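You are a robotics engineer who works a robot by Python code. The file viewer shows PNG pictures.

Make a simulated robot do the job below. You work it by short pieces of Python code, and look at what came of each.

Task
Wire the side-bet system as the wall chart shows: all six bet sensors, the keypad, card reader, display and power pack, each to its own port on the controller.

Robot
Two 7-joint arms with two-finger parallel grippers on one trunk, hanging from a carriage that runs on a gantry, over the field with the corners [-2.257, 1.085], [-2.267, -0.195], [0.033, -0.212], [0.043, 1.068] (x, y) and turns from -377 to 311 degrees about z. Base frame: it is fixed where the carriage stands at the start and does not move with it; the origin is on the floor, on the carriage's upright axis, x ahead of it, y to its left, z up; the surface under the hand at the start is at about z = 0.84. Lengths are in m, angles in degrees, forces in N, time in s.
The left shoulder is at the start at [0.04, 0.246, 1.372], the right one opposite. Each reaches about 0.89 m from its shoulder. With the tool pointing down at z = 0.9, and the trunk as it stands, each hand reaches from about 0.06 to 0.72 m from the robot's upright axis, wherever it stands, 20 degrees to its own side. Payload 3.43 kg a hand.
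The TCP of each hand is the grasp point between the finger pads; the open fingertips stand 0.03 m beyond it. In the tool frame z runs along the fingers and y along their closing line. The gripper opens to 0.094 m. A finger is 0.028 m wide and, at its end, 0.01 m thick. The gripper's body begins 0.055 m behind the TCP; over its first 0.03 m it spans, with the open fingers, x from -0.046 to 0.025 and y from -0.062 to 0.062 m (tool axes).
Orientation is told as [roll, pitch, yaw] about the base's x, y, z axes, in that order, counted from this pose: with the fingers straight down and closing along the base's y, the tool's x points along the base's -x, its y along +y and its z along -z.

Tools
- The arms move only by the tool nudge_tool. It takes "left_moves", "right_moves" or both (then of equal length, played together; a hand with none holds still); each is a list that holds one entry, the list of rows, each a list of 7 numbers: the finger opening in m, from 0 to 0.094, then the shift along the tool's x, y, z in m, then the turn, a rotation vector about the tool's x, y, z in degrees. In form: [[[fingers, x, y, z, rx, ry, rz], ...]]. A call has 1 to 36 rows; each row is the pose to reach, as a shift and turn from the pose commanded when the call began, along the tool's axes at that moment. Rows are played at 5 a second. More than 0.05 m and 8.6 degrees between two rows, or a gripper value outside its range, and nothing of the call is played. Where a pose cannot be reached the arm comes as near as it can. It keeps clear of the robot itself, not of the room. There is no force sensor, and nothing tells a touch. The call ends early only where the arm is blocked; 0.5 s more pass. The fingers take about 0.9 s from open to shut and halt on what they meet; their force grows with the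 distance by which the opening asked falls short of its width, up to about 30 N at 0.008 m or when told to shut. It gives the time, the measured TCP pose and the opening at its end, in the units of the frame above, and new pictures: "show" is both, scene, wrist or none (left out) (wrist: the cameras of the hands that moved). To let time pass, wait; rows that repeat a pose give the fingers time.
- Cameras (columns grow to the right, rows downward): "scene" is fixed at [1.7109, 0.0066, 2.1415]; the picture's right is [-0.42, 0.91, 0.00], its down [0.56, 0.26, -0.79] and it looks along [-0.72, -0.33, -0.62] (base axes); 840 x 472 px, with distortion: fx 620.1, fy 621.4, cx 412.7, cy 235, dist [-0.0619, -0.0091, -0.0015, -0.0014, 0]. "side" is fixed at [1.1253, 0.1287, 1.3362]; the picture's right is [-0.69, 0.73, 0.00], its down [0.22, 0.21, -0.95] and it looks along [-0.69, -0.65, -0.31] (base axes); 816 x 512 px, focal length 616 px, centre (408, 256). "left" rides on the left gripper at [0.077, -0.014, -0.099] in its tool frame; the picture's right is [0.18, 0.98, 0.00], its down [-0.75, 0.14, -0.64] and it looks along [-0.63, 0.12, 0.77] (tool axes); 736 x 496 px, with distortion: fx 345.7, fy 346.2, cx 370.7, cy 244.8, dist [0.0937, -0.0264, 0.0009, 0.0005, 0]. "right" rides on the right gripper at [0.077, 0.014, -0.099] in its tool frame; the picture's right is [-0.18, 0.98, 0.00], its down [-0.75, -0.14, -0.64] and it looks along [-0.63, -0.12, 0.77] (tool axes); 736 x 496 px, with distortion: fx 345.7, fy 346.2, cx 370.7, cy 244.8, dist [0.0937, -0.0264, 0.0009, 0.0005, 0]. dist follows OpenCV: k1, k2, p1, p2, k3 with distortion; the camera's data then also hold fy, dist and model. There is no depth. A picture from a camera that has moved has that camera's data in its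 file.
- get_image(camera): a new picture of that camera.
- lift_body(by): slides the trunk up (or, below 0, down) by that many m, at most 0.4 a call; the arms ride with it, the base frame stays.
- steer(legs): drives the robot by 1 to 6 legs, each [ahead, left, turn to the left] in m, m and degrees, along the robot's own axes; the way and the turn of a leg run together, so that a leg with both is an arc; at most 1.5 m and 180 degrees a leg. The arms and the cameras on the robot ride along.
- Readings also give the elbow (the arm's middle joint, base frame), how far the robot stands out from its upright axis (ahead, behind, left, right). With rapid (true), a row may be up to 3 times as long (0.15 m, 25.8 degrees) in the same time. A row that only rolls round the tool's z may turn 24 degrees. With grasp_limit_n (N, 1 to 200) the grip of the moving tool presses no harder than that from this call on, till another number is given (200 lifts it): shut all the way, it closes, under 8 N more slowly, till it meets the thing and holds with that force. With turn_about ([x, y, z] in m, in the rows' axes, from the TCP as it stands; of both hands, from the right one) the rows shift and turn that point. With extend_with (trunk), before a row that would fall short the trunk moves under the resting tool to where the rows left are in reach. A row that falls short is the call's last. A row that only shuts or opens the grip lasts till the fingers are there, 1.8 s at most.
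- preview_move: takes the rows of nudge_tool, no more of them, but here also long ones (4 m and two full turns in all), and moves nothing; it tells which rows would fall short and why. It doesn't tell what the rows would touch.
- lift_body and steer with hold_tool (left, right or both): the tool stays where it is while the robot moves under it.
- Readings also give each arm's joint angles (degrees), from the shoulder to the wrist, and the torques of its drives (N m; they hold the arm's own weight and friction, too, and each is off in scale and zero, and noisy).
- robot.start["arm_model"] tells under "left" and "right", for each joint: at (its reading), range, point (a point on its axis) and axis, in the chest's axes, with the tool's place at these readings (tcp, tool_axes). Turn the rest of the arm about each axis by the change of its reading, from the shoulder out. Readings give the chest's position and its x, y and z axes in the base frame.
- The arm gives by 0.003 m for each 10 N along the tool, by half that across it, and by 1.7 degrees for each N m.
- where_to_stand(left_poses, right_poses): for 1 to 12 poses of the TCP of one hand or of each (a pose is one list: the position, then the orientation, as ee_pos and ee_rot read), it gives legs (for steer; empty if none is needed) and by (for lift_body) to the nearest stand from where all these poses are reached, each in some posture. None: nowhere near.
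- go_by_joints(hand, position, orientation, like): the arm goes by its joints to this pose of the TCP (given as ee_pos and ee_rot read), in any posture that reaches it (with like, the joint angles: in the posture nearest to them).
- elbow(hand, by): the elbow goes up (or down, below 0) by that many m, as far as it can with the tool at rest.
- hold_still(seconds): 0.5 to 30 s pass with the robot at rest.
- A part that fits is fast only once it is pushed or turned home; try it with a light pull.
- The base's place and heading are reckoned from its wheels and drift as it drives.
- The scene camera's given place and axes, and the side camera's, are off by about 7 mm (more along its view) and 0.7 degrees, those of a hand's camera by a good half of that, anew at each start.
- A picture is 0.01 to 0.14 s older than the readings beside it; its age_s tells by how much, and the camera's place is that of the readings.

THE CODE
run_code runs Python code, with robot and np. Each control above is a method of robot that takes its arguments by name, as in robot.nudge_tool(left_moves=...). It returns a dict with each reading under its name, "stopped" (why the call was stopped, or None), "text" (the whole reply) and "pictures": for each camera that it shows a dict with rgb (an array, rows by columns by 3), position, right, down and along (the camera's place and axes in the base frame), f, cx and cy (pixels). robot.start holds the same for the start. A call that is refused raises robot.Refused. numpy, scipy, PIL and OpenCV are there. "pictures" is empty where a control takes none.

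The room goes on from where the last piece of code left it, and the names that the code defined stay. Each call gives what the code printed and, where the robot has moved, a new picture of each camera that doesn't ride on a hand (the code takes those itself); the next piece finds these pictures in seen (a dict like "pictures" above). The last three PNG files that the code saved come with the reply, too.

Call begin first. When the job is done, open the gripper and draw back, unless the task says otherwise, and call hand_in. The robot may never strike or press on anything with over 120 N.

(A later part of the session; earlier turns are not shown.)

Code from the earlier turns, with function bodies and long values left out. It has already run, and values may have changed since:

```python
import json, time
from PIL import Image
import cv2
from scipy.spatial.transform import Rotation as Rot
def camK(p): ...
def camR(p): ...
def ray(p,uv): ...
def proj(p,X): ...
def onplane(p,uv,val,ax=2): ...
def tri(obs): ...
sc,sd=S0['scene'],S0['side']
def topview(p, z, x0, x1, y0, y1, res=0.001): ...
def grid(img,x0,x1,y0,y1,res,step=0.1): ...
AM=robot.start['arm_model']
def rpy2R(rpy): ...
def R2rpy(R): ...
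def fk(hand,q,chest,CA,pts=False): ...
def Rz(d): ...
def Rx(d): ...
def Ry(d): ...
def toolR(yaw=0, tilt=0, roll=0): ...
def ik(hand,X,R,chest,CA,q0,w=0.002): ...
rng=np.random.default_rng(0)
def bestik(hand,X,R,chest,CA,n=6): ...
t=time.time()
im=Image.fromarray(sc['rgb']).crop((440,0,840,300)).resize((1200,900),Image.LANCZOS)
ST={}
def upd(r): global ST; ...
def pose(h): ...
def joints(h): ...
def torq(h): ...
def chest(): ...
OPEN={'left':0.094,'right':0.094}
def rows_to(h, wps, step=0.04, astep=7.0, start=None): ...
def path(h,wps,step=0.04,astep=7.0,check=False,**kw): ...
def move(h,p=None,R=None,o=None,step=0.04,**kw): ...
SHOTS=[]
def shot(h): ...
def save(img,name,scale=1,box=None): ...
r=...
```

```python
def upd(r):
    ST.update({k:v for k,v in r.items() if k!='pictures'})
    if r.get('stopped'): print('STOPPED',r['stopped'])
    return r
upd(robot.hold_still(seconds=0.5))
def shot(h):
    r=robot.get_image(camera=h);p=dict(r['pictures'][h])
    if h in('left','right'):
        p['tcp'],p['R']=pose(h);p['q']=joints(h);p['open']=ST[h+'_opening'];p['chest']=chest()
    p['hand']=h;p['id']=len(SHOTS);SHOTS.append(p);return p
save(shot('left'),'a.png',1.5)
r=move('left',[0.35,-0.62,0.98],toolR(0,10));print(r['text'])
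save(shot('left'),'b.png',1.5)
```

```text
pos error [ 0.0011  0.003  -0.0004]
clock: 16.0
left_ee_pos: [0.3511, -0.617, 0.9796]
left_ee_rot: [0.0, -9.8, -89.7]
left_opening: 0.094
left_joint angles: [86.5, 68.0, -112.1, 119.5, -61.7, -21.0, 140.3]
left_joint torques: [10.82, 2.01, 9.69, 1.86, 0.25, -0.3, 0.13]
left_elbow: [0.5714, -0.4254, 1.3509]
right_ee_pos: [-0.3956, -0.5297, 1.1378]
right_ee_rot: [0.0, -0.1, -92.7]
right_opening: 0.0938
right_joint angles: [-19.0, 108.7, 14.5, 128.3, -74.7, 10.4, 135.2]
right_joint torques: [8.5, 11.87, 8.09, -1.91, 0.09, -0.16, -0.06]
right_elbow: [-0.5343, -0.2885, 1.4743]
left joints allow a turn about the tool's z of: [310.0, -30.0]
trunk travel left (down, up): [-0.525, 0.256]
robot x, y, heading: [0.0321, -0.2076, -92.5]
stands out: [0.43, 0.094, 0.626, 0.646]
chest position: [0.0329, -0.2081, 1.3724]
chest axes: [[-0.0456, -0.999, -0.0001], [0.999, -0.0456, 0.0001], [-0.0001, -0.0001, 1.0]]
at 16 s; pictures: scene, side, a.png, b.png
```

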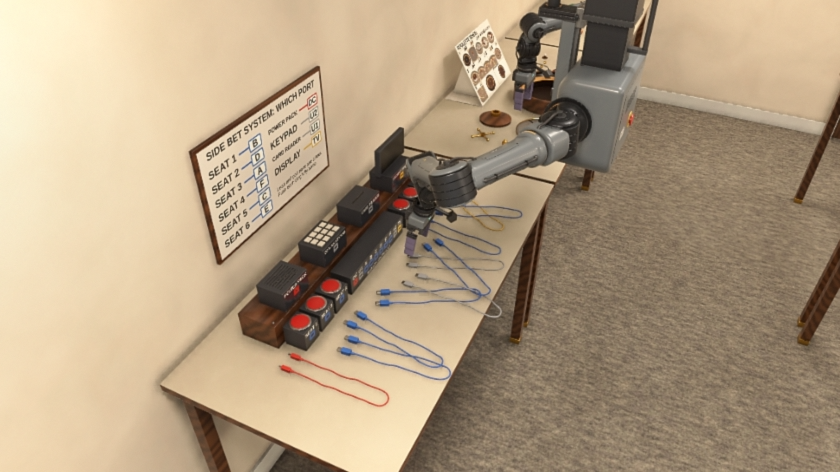

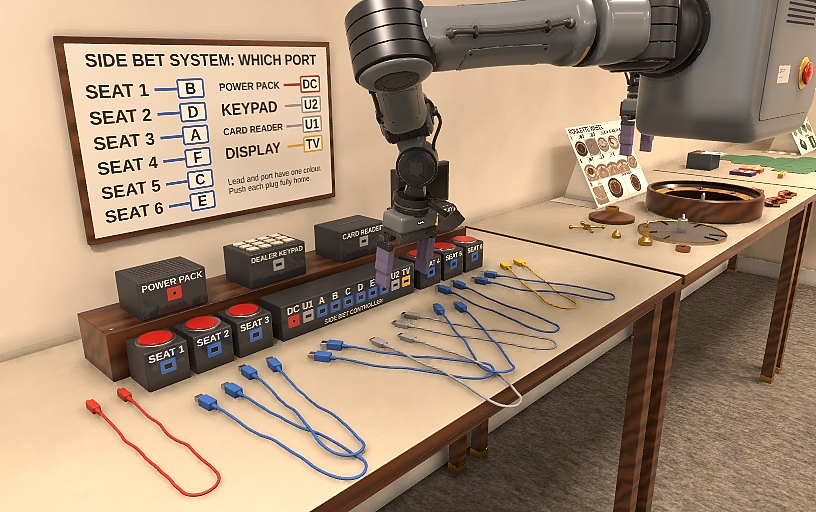

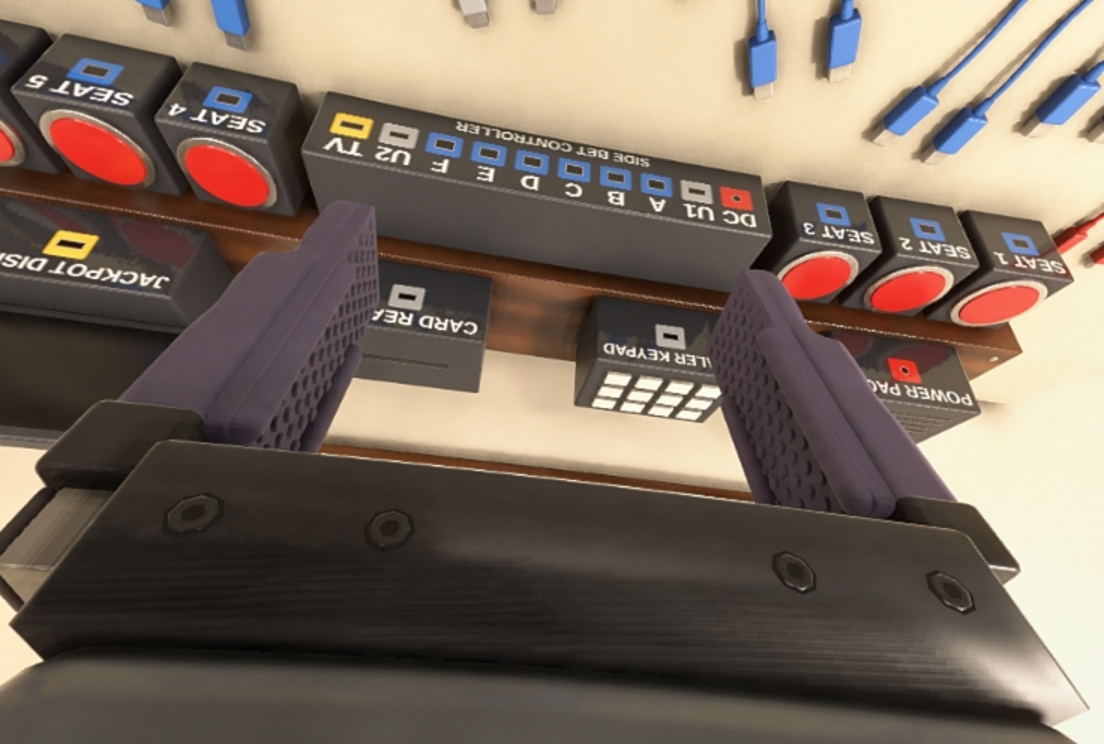

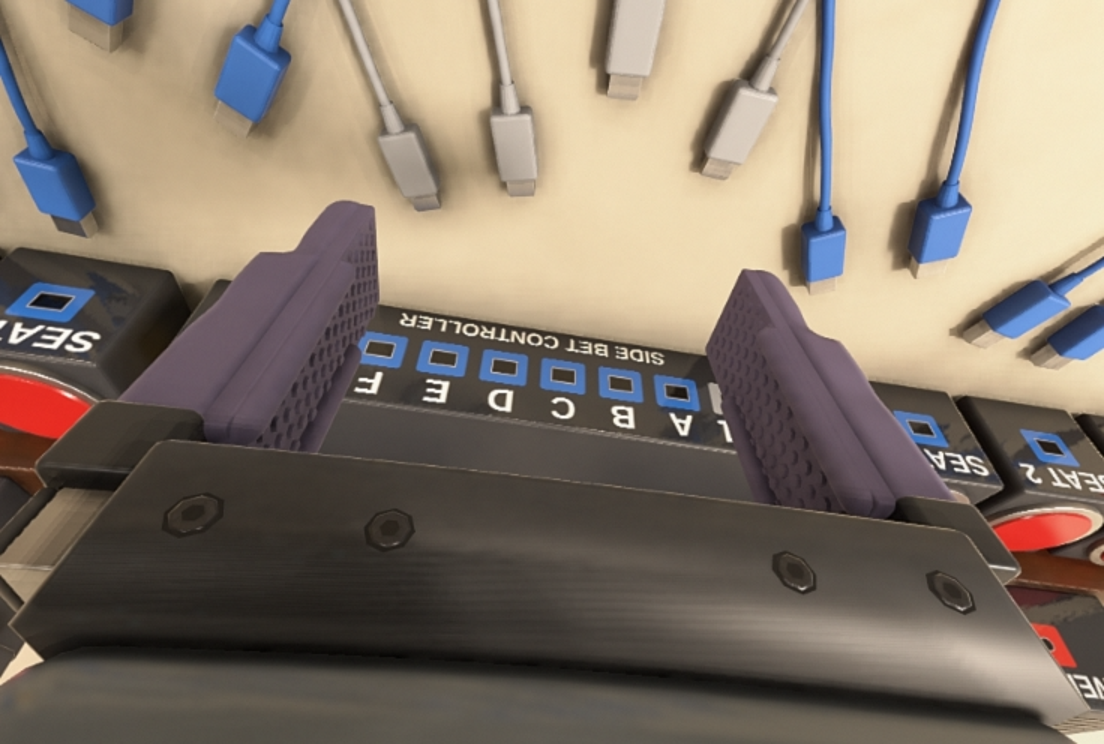

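```python
r=upd(robot.lift_body(by=-0.08,hold_tool='both'))
print(pose('left'),pose('right')[0],joints('left'),chest()[0])
def save180(img,name,scale=1.5,box=None):
    if isinstance(img,dict): img=img['rgb']
    im=Image.fromarray(img)
    if box: im=im.crop(tuple(int(round(b)) for b in box))
    im=im.resize((int(im.width*scale),int(im.height*scale)),Image.BICUBIC).rotate(180);im.save(name)
r=move('left',[0.36,-0.69,0.935],toolR(0,35));print(pose('left')[0],ST['left_ee_rot'],joints('left'),ST['left_elbow'])
p=shot('left');save180(p,'a.png',2)
for i in range(3):
    upd(robot.hold_still(seconds=0.5));print(pose('left')[0],ST['left_ee_rot'],torq('left'))
r=move('left',[0.36,-0.675,0.915],toolR(0,20));print(pose('left')[0],ST['left_ee_rot'],joints('left'),ST['left_elbow'])
p=shot('left');save180(p,'b.png',2)
```

```text
(array([ 0.351 , -0.6172,  0.98  ]), array([[-0.0052,  1.    , -0.0009],
       [ 0.9854,  0.0049, -0.1702],
       [-0.1702, -0.0017, -0.9854]])) [-0.3952 -0.5301  1.1374] [  96.3   71.  -107.4  126.1  -74.   -13.3  146.4] [ 0.0315 -0.2076  1.2909]
[ 0.3606 -0.6913  0.9326] [-0.1, -34.8, -90.1] [  83.4   75.1 -110.5  121.8  -37.5  -37.9  122.4] [0.59, -0.386, 1.2684]
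[ 0.3603 -0.691   0.9325] [-0.1, -34.8, -90.1] [ 8.6   2.14 10.27  2.12  0.67 -0.32  0.13]
[ 0.3603 -0.691   0.9324] [-0.1, -34.8, -90.1] [ 8.87  2.18 10.    2.03  0.59 -0.35  0.21]
[ 0.3603 -0.691   0.9324] [-0.1, -34.8, -90.1] [ 9.27  1.48 10.57  2.09  0.69 -0.4   0.12]
[ 0.3608 -0.6743  0.9151] [0.1, -20.3, -89.9] [  85.4   68.9 -109.4  116.1  -54.2  -26.3  133.1] [0.5731, -0.421, 1.2712]
at 22 s; pictures: scene, side, a.png, b.png
```

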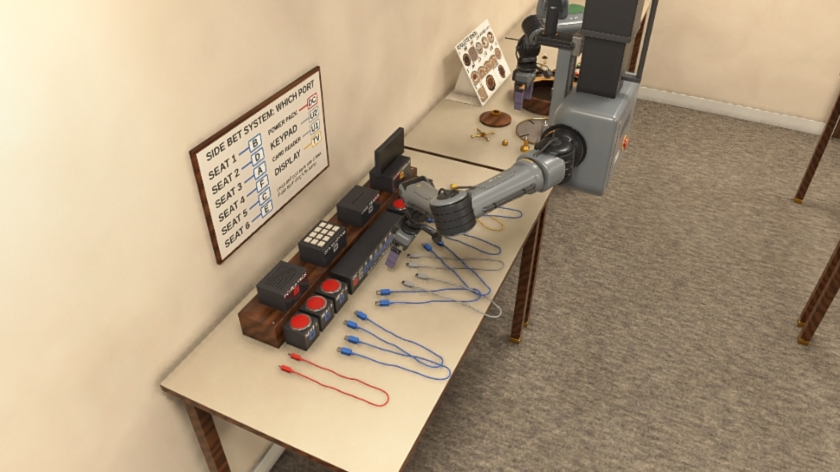

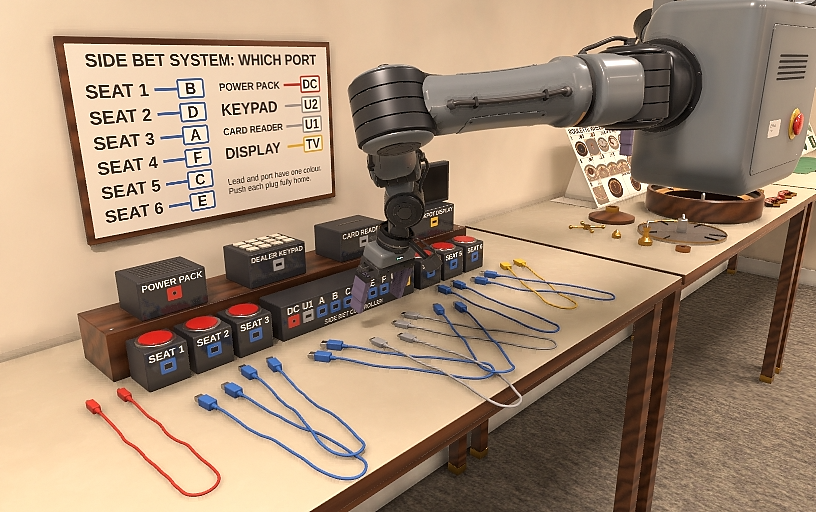

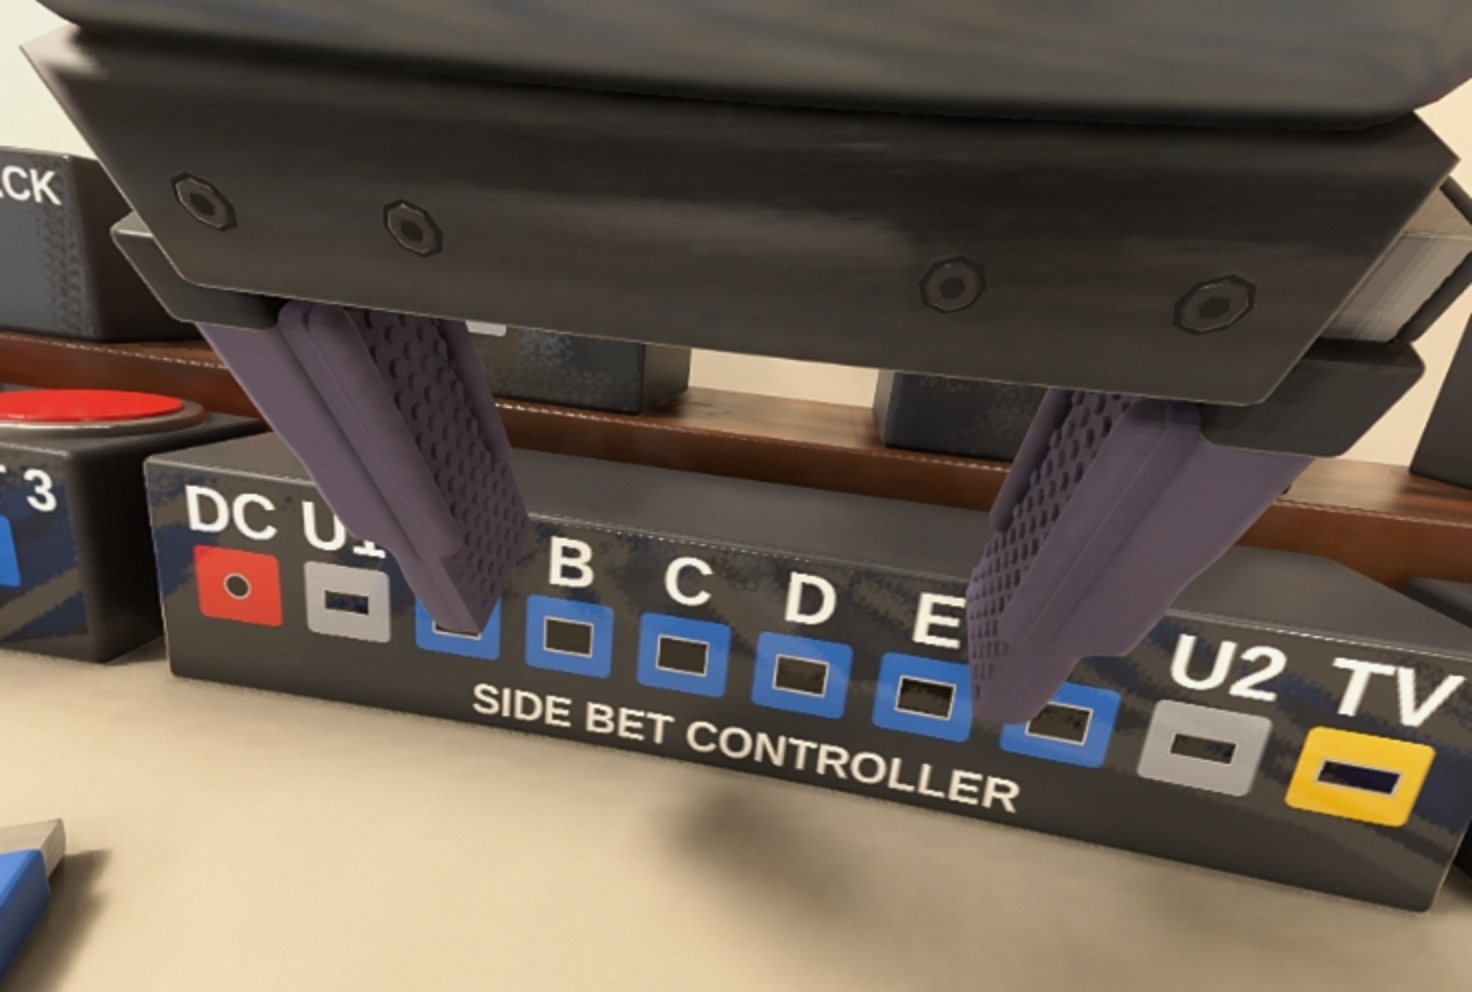

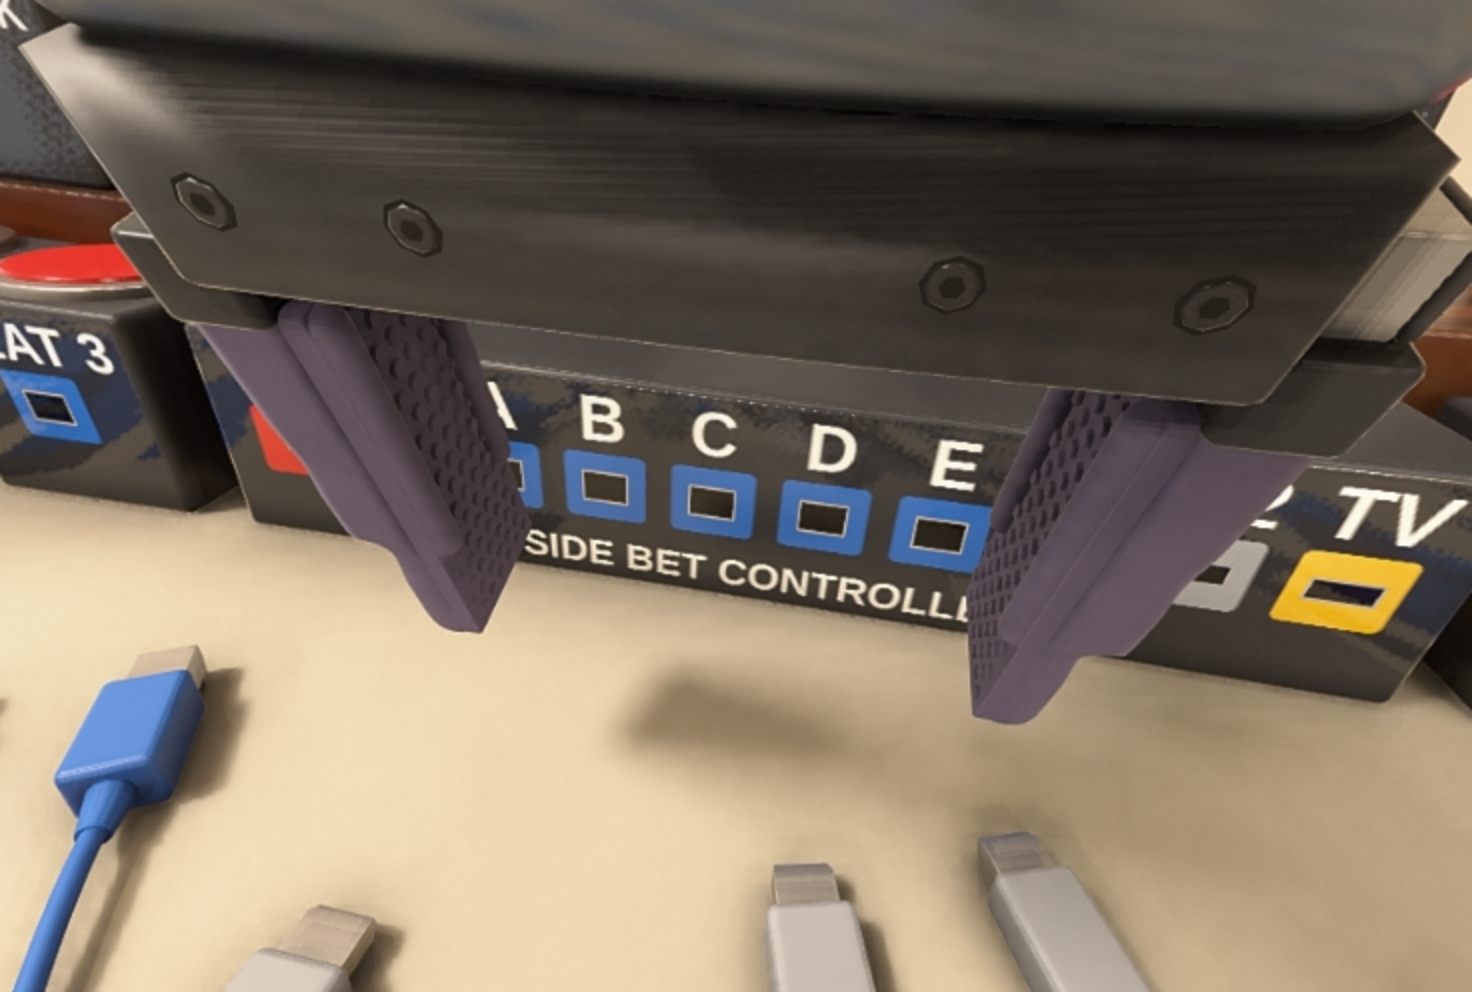

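```python
CAL=[3,4]
print(len(SHOTS))
CAL=[len(SHOTS)-3,len(SHOTS)-2,len(SHOTS)-1]
poses=[([0.36,-0.65,0.95],(25,25,0)),([0.30,-0.65,0.95],(-15,25,0)),([0.36,-0.65,0.96],(0,25,20)),([0.36,-0.65,0.96],(0,25,-20)),([0.44,-0.68,0.93],(0,30,0)),
 ([0.45,-0.66,0.97],(-20,40,0)),([0.52,-0.68,0.93],(0,25,0)),([0.55,-0.64,0.96],(0,10,0)),([0.60,-0.68,0.93],(0,25,0)),([0.68,-0.67,0.93],(0,30,0)),([0.73,-0.66,0.93],(10,30,0)),([0.66,-0.72,1.01],(0,30,0)),([0.56,-0.72,1.01],(10,30,0)),([0.46,-0.74,1.01],(0,30,0)),([0.36,-0.72,1.01],(0,30,0)),([0.26,-0.74,1.01],(0,30,0))]
for X,(yw,tl,rl) in poses:
    r=move('left',X,toolR(yw,tl,rl))
    p=shot('left');CAL.append(p['id'])
    print(p['id'],pose('left')[0]-X,joints('left'),round(chest()[0][2],3),p['R'].T@(p['position']-p['tcp']))
    if r['stopped']: break
def montage(imgs,name,cols=4,scale=0.6,rot=True):
    ims=[cv2.resize(i[::-1,::-1] if rot else i,None,fx=scale,fy=scale,interpolation=cv2.INTER_AREA if scale<1 else cv2.INTER_CUBIC) for i in imgs]
    while len(ims)%cols: ims.append(ims[0]*0)
    Image.fromarray(np.vstack([np.hstack(ims[i:i+cols]) for i in range(0,len(ims),cols)])).save(name)
montage([SHOTS[i]['rgb'] for i in CAL[3:]],'a.png')
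```

```text
4
  pos error [-0.0015 -0.002   0.002 ]
4 [-0.0015 -0.002   0.002 ] [ 73.2  67.  -88.4 124.2 -78.5 -37.8 172.4] 1.292 [ 0.0783 -0.0127 -0.0987]
5 [0.0014 0.     0.0006] [ 69.6  70.7 -86.7 126.9 -60.3 -30.8 124.1] 1.292 [ 0.077  -0.0149 -0.0983]
6 [-0.0005  0.0016 -0.0013] [ 64.2  86.8 -85.2 123.6 -40.5 -11.5 124.9] 1.292 [ 0.0763 -0.0142 -0.0984]
7 [-0.0006 -0.0003 -0.0005] [  92.4   58.  -112.2  125.8  -83.   -40.6  158.6] 1.29 [ 0.0769 -0.0128 -0.1002]
  pos error [-0.0022  0.0025  0.0014]
8 [-0.0022  0.0025  0.0014] [  85.5   84.3 -110.2  117.3  -40.2  -26.   114.1] 1.29 [ 0.0776 -0.0124 -0.0984]
9 [ 0.0004 -0.0001 -0.0016] [  84.2   97.9 -109.   120.3  -26.8  -10.4   84.2] 1.29 [ 0.0774 -0.014  -0.0995]
10 [ 0.0007 -0.0005  0.0012] [  83.9   87.5 -105.1  105.7  -45.6  -13.1  105.8] 1.29 [ 0.076  -0.0119 -0.0979]
11 [ 0.     -0.0021  0.0004] [  87.6   86.8 -100.2  101.4  -68.    -5.5  106.7] 1.295 [ 0.0774 -0.015  -0.1006]
12 [-0.0006  0.0018  0.0001] [  81.4   90.  -103.6   95.2  -43.3   -4.7   95.6] 1.295 [ 0.076  -0.0134 -0.0985]
13 [ 0.0008 -0.0016  0.0001] [  77.8   92.7 -104.    84.5  -33.7    5.    87.1] 1.295 [ 0.0762 -0.0152 -0.0987]
14 [ 0.0014  0.0012 -0.0009] [  76.4   92.8 -103.6   78.9  -33.3    5.    93. ] 1.295 [ 0.0767 -0.0128 -0.0991]
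  pos error [-0.0034  0.0014  0.0002]
15 [-0.0034  0.0014  0.0002] [ 82.8  89.8 -92.4  85.4 -50.5   0.9  88.8] 1.295 [ 0.0765 -0.0149 -0.0983]
16 [ 0.0012 -0.0011  0.0001] [ 81.2  88.1 -90.2 102.5 -53.7 -14.8 112.9] 1.295 [ 0.0774 -0.0152 -0.0999]
17 [0.     0.0014 0.0023] [ 77.3  80.2 -86.3 108.4 -55.1 -19.  114.8] 1.305 [ 0.0749 -0.016  -0.098 ]
  pos error [-0.0016  0.0001 -0.0049]
18 [-0.0016  0.0001 -0.0049] [ 75.6  71.9 -85.  118.2 -61.9 -29.3 130.6] 1.305 [ 0.0764 -0.0128 -0.0994]
19 [ 0.0007 -0.0003  0.0029] [ 80.9  54.3 -87.2 115.4 -72.8 -33.1 148.3] 1.299 [ 0.0776 -0.0144 -0.0987]
at 43 s; pictures: scene, side, a.png
```

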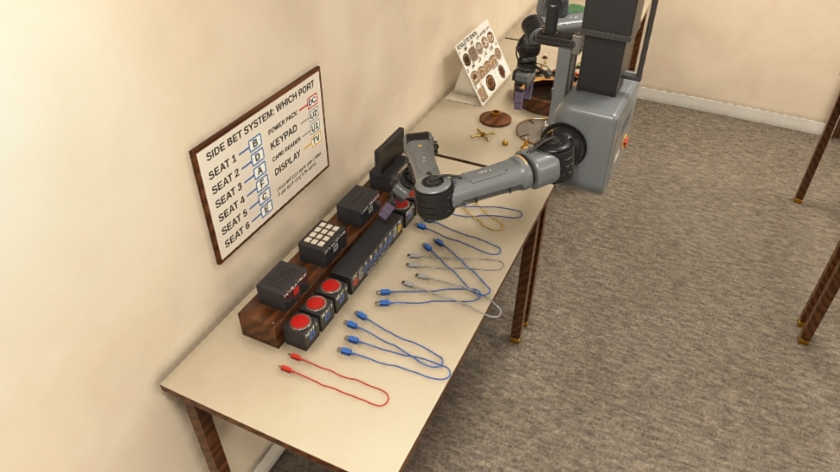

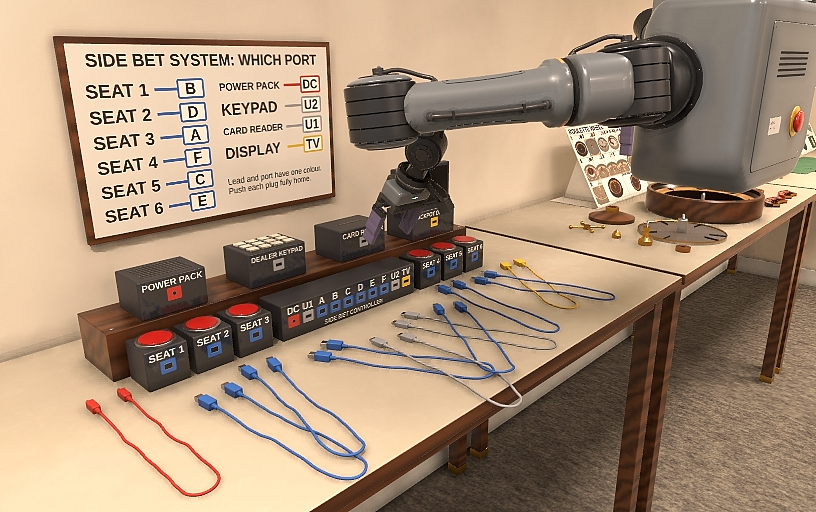

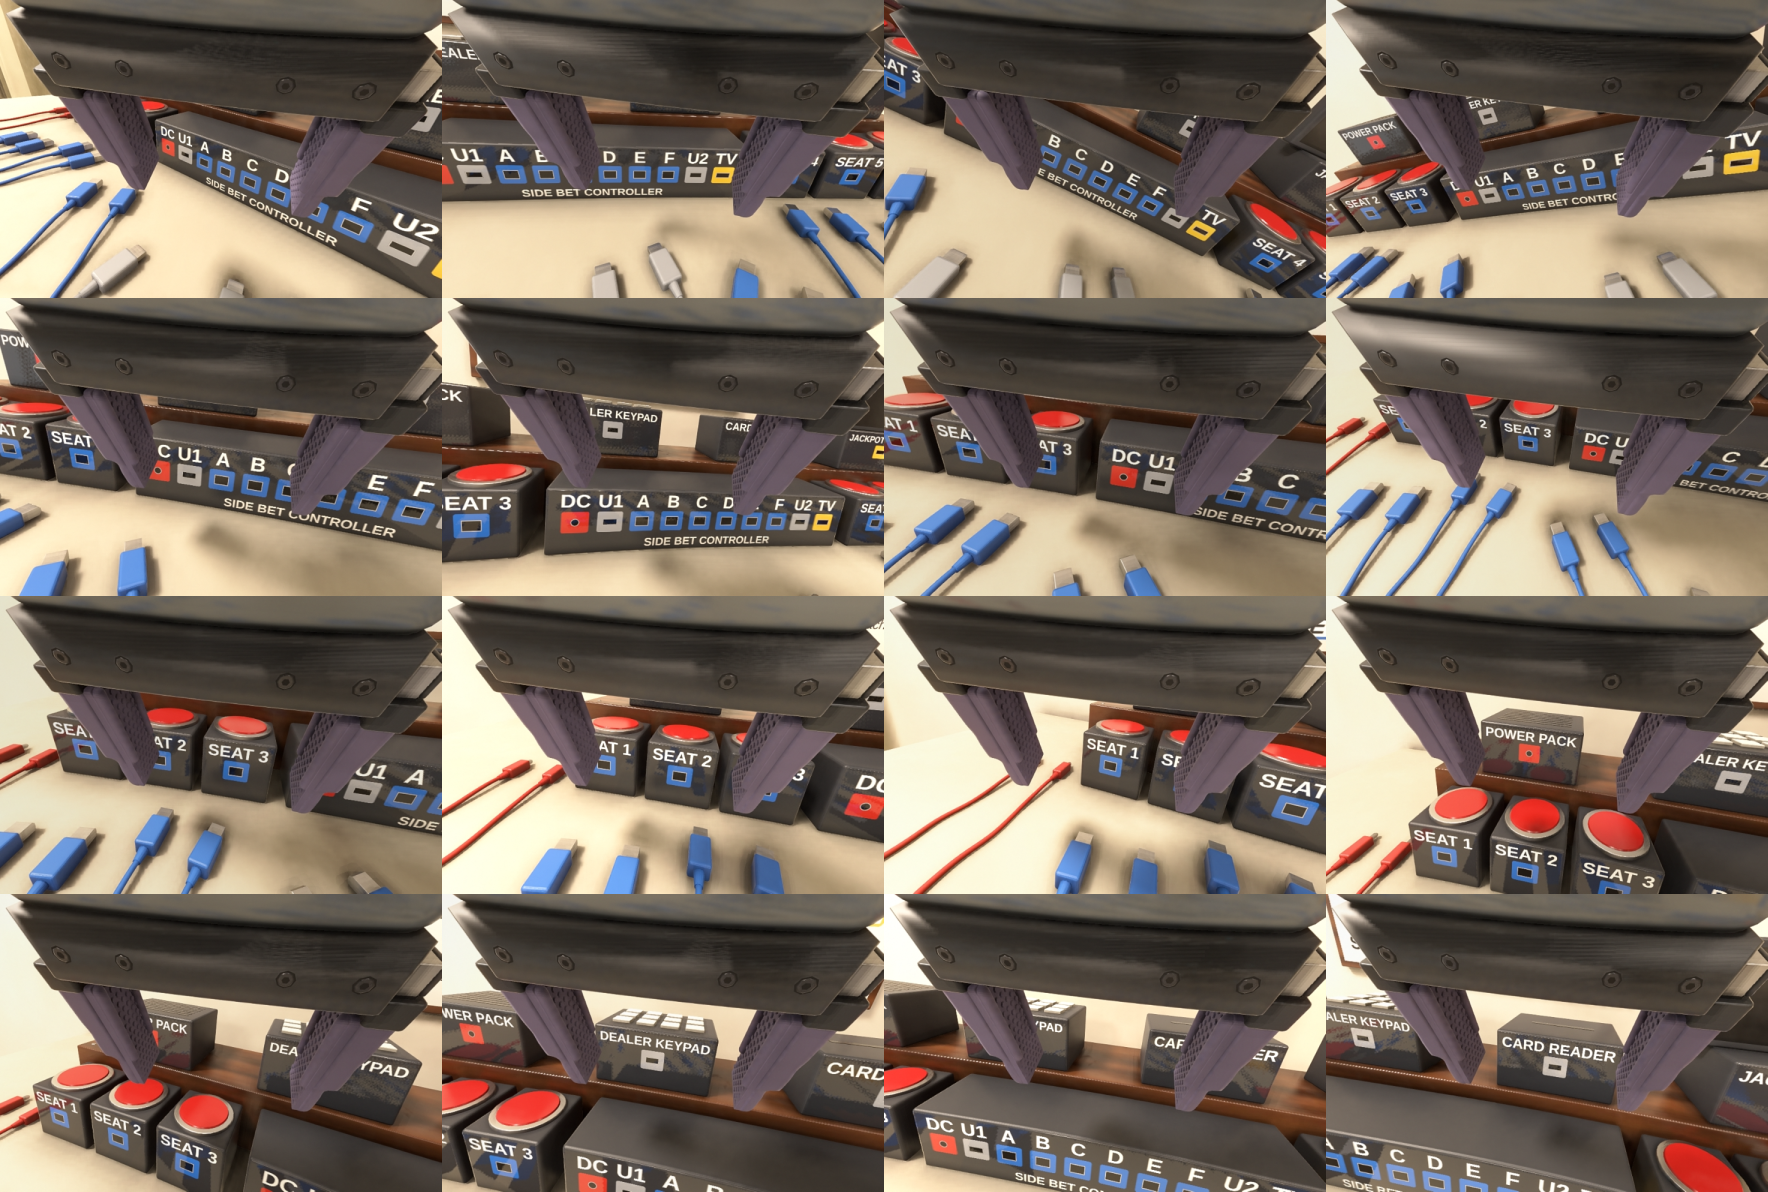

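```python
def he(p): return np.r_[p['R'].T@(p['position']-p['tcp'])*1000,np.degrees(Rot.from_matrix(p['R'].T@camR(p)).as_rotvec())]
X=np.array([0.22,-0.68,0.95])
move('left',X,toolR(-10,25))
for i in range(4):
    p=shot('left');print(ST['clock'],(pose('left')[0]-X)*1000,ST['left_ee_rot'],he(p),p['position']);SHOTS.pop()
    upd(robot.hold_still(seconds=0.5))
p=shot('left');CAL.append(p['id']);print(joints('left'))
X=np.array([0.30,-0.68,0.93])
move('left',X,toolR(0,25))
for i in range(4):
    p=shot('left');print(ST['clock'],(pose('left')[0]-X)*1000,ST['left_ee_rot'],he(p),p['position']);SHOTS.pop()
    upd(robot.hold_still(seconds=0.5))
p=shot('left');CAL.append(p['id']);print(joints('left'))
path('left',[([0.15,-0.68,0.93],None,None),([0.0,-0.68,0.93],None,None),([-0.1,-0.64,0.93],None,None)],check=True)
```

```text
pos error [ 0.0028 -0.0016  0.0009]
43.9 [ 2.8 -1.6  0.9] [0.2, -24.8, -100.2] [ 77.2485 -14.3911 -98.0947 -33.3274 -27.718   75.8532] [ 0.228  -0.5695  1.0075]
44.4 [ 2.4 -1.3  0.7] [0.1, -24.9, -100.1] [ 77.0424 -14.4661 -98.298  -33.2336 -27.5922  75.9266] [ 0.2275 -0.5692  1.0074]
44.9 [ 2.4 -1.4  0.8] [0.1, -24.9, -100.1] [ 77.0424 -14.4661 -98.298  -33.2424 -27.5891  75.9101] [ 0.2275 -0.5693  1.0075]
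45.4 [ 2.5 -1.4  0.8] [0.1, -24.9, -100.1] [ 77.0265 -14.5646 -98.2908 -33.2495 -27.5915  75.908 ] [ 0.2275 -0.5693  1.0075]
[ 73.7  52.8 -90.1 119.8 -67.9 -35.7 141.9]
47.0 [-0.6  1.3 -1.6] [0.2, -25.1, -90.5] [ 76.4186 -15.1254 -99.4569 -33.3029 -27.4287  75.8676] [ 0.2849 -0.5672  0.986 ]
47.5 [-1.   1.  -1.2] [0.2, -25.1, -90.6] [ 76.5279 -15.221  -99.398  -33.3891 -27.3976  75.8126] [ 0.2846 -0.5674  0.9863]
48.0 [-1.   1.  -1.2] [0.2, -25.1, -90.6] [ 76.527  -15.321  -99.3979 -33.3854 -27.4068  75.821 ] [ 0.2845 -0.5674  0.9863]
48.5 [-1.   1.  -1.2] [0.2, -25.1, -90.6] [ 76.527  -15.321  -99.3979 -33.3814 -27.403   75.8222] [ 0.2845 -0.5674  0.9863]
[ 70.   62.8 -91.1 119.  -60.8 -37.2 138.8]
left hand would fall short: row 7, 8, 9, 10, 11 (row 7: joint 5, 7 at its end (1 is at the shoulder); short by 0.028 m and 0.0 degrees; another posture of the arm reaches the last pose; with extend_with the robot looks for a place from which the rows are in reach)
at 49 s; pictures: scene, side
```

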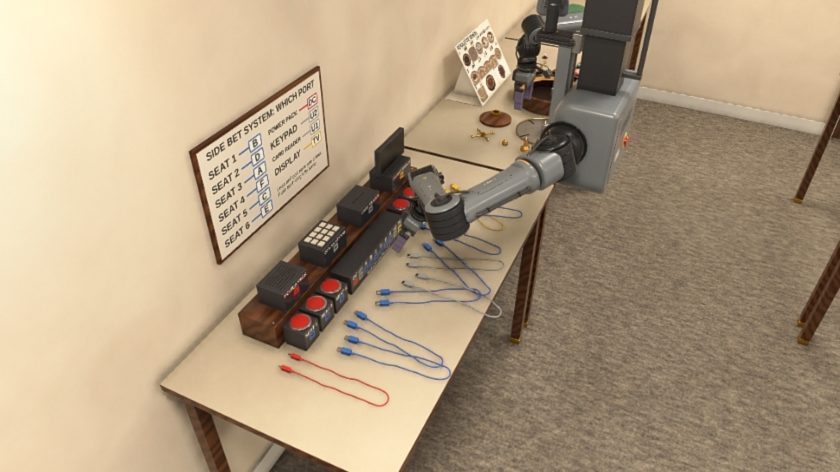

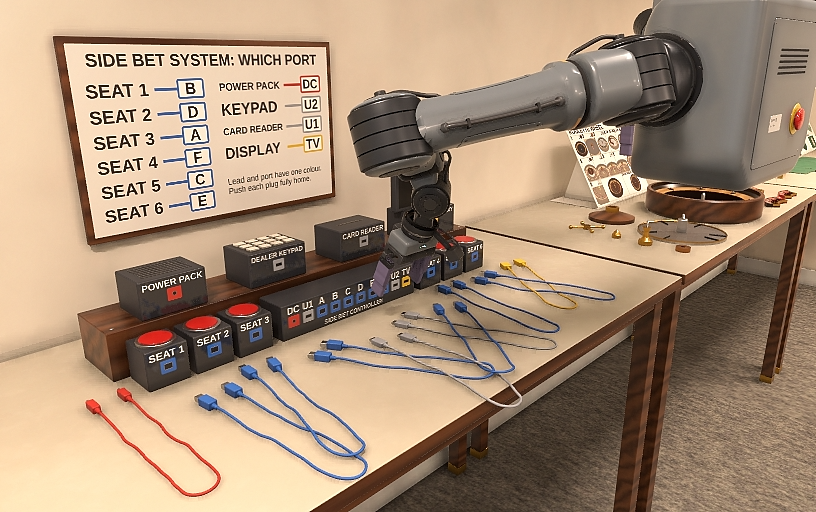

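```python
def un180(uv,scale): return (735-( (uv[0]+0.5)/scale-0.5), 495-((uv[1]+0.5)/scale-0.5))
a,b=SHOTS[2],SHOTS[3]
for n,u,v in [('B',(569,637),(605,487)),('C',(682,656),(713,503)),('E',(924,696),(941,535)),('TV',(1359,777),(1346,593))]:
    print(n,tri([(a,un180(u,2)),(b,un180(v,2))]))
def frontview(p,y,x0,x1,z0,z1,res=0.0004,slope=0):
    xs=np.arange(x1,x0,-res); zs=np.arange(z1,z0,-res)
    XX,ZZ=np.meshgrid(xs,zs)
    uv=proj(p,np.c_[XX.ravel(),y+slope*(XX.ravel()-(x0+x1)/2),ZZ.ravel()]).astype(np.float32)
    return cv2.remap(p['rgb'],uv[:,0].reshape(XX.shape),uv[:,1].reshape(XX.shape),cv2.INTER_CUBIC)
Image.fromarray(np.vstack([frontview(SHOTS[i],-0.742,0.15,0.55,0.84,0.92,0.00025) for i in (2,3,5,9)])).save('a.png')
```

```text
B (array([ 0.4249, -0.7889,  0.8519]), [array([-0.9,  0. ]), array([ 0.9, -0. ])])
C (array([ 0.3832, -0.7887,  0.8518]), [array([-1.3, -0.1]), array([1.2, 0. ])])
E (array([ 0.2998, -0.7896,  0.852 ]), [array([-1.1, -0.5]), array([1.1, 0.4])])
TV (array([ 0.1807, -0.7808,  0.857 ]), [array([0., 0.]), array([-0., -0.])])
at 49 s; pictures: a.png
```

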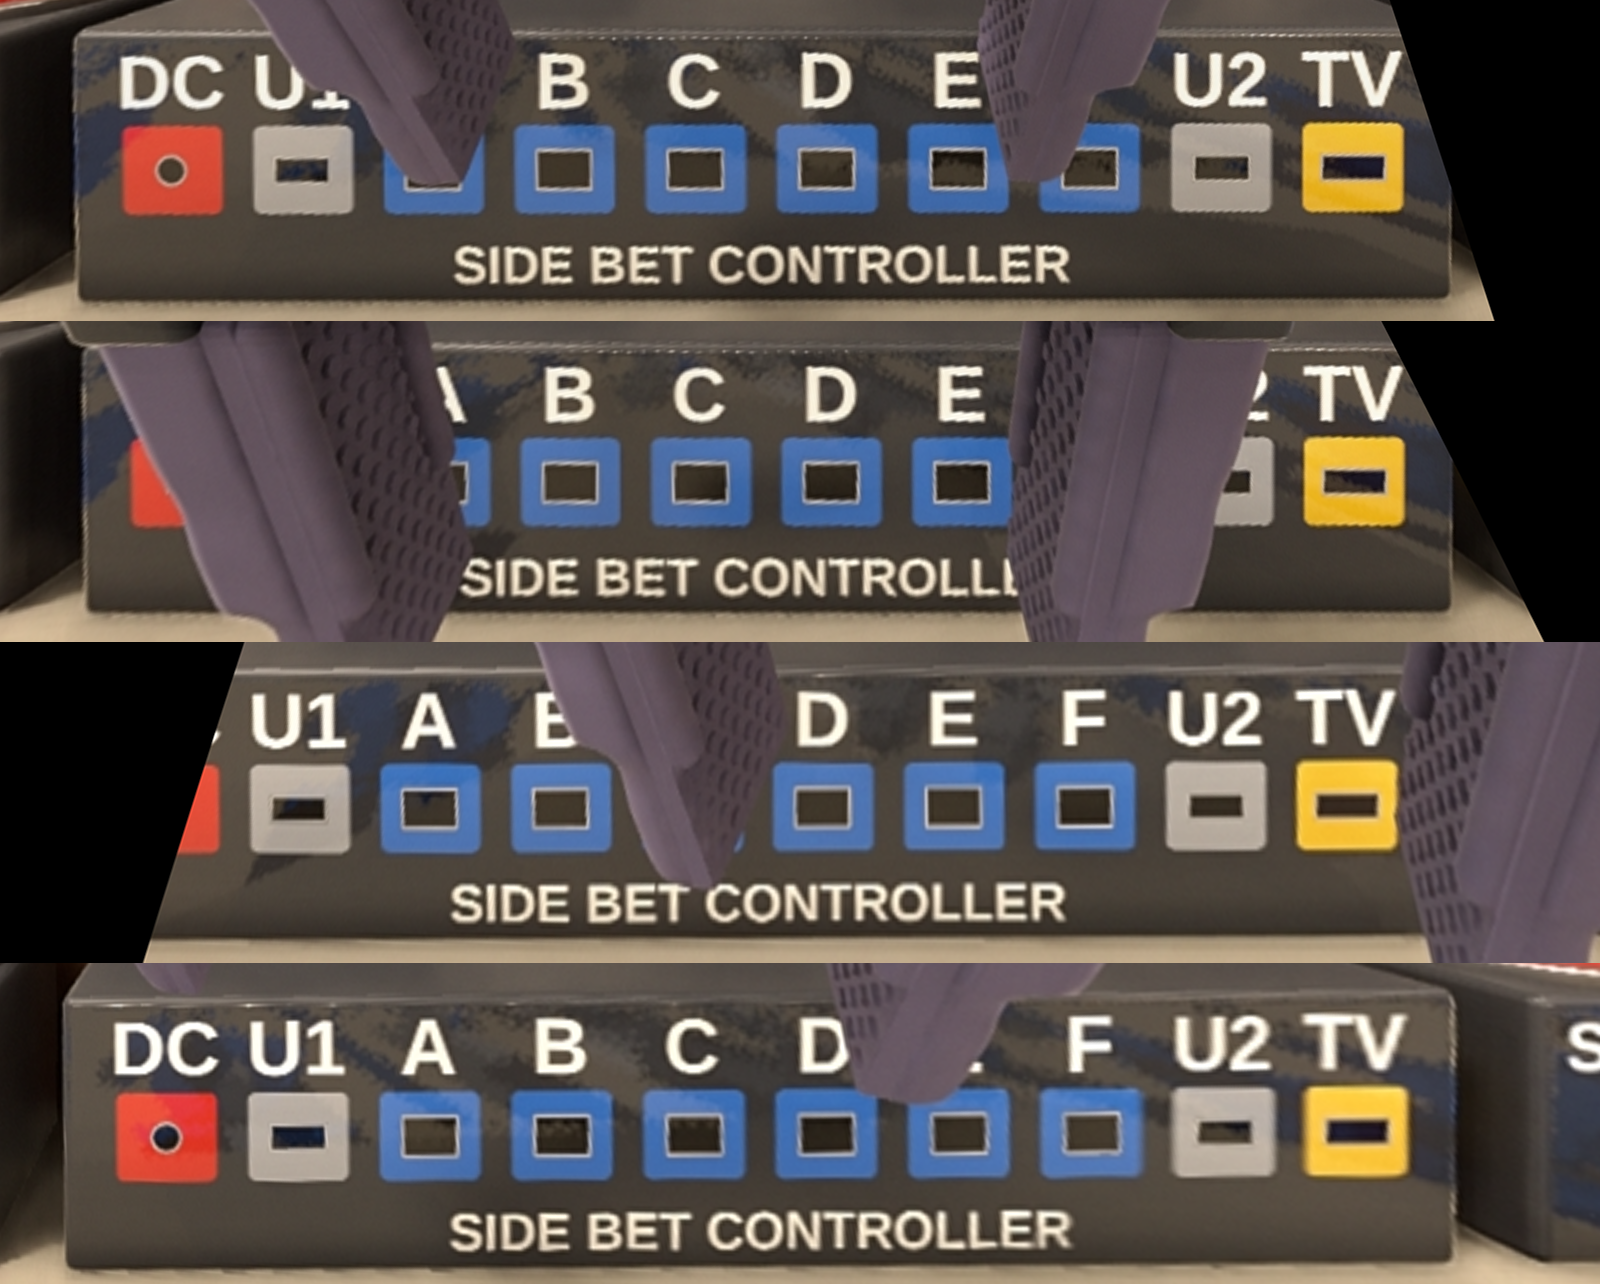

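```python
PORT={};KIND={}
for i,n in enumerate(['DC','U1','A','B','C','D','E','F','U2','TV']):
    PORT[n]=np.array([0.5075-0.0328*i,-0.742,0.878]);KIND[n]={'DC':'red','U1':'grey','U2':'grey','TV':'yellow'}.get(n,'blue')
for n,uv,y,k in [('S1',(168,366),-0.742,'blue'),('S2',(214,349),-0.742,'blue'),('S3',(256,334),-0.742,'blue'),('S4',(431,272),-0.742,'blue'),('S5',(453,264),-0.742,'blue'),('S6',(474,256),-0.742,'blue'),('PP',(174,293),-0.825,'red'),('KP',(279,264),-0.825,'grey'),('CR',(364,241),-0.825,'grey'),('DP',(434,222),-0.825,'yellow')]:
    PORT[n]=onplane(sd,uv,y,1);KIND[n]=k;print(n,PORT[n])
print(onplane(sd,(294,321),-0.742,1),onplane(sd,(406,281),-0.742,1))
Image.fromarray(np.vstack([frontview(SHOTS[i],-0.742,-0.05,0.85,0.84,0.92,0.0005) for i in (11,12,13,14,15,20)]+[frontview(SHOTS[i],-0.825,-0.05,0.85,0.92,1.0,0.0005) for i in (15,16,17,19)])).save('a.png')
```

```text
S1 [ 0.7524 -0.742   0.8756]
S2 [ 0.6725 -0.742   0.8762]
S3 [ 0.5911 -0.742   0.8759]
S4 [ 0.1268 -0.742   0.8728]
S5 [ 0.048  -0.742   0.8727]
S6 [-0.033  -0.742   0.8737]
PP [ 0.6905 -0.825   0.9588]
KP [ 0.4773 -0.825   0.9584]
CR [ 0.2547 -0.825   0.9569]
DP [ 0.0227 -0.825   0.9555]
[ 0.5094 -0.742   0.8744] [ 0.2094 -0.742   0.873 ]
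at 49 s; pictures: a.png
```

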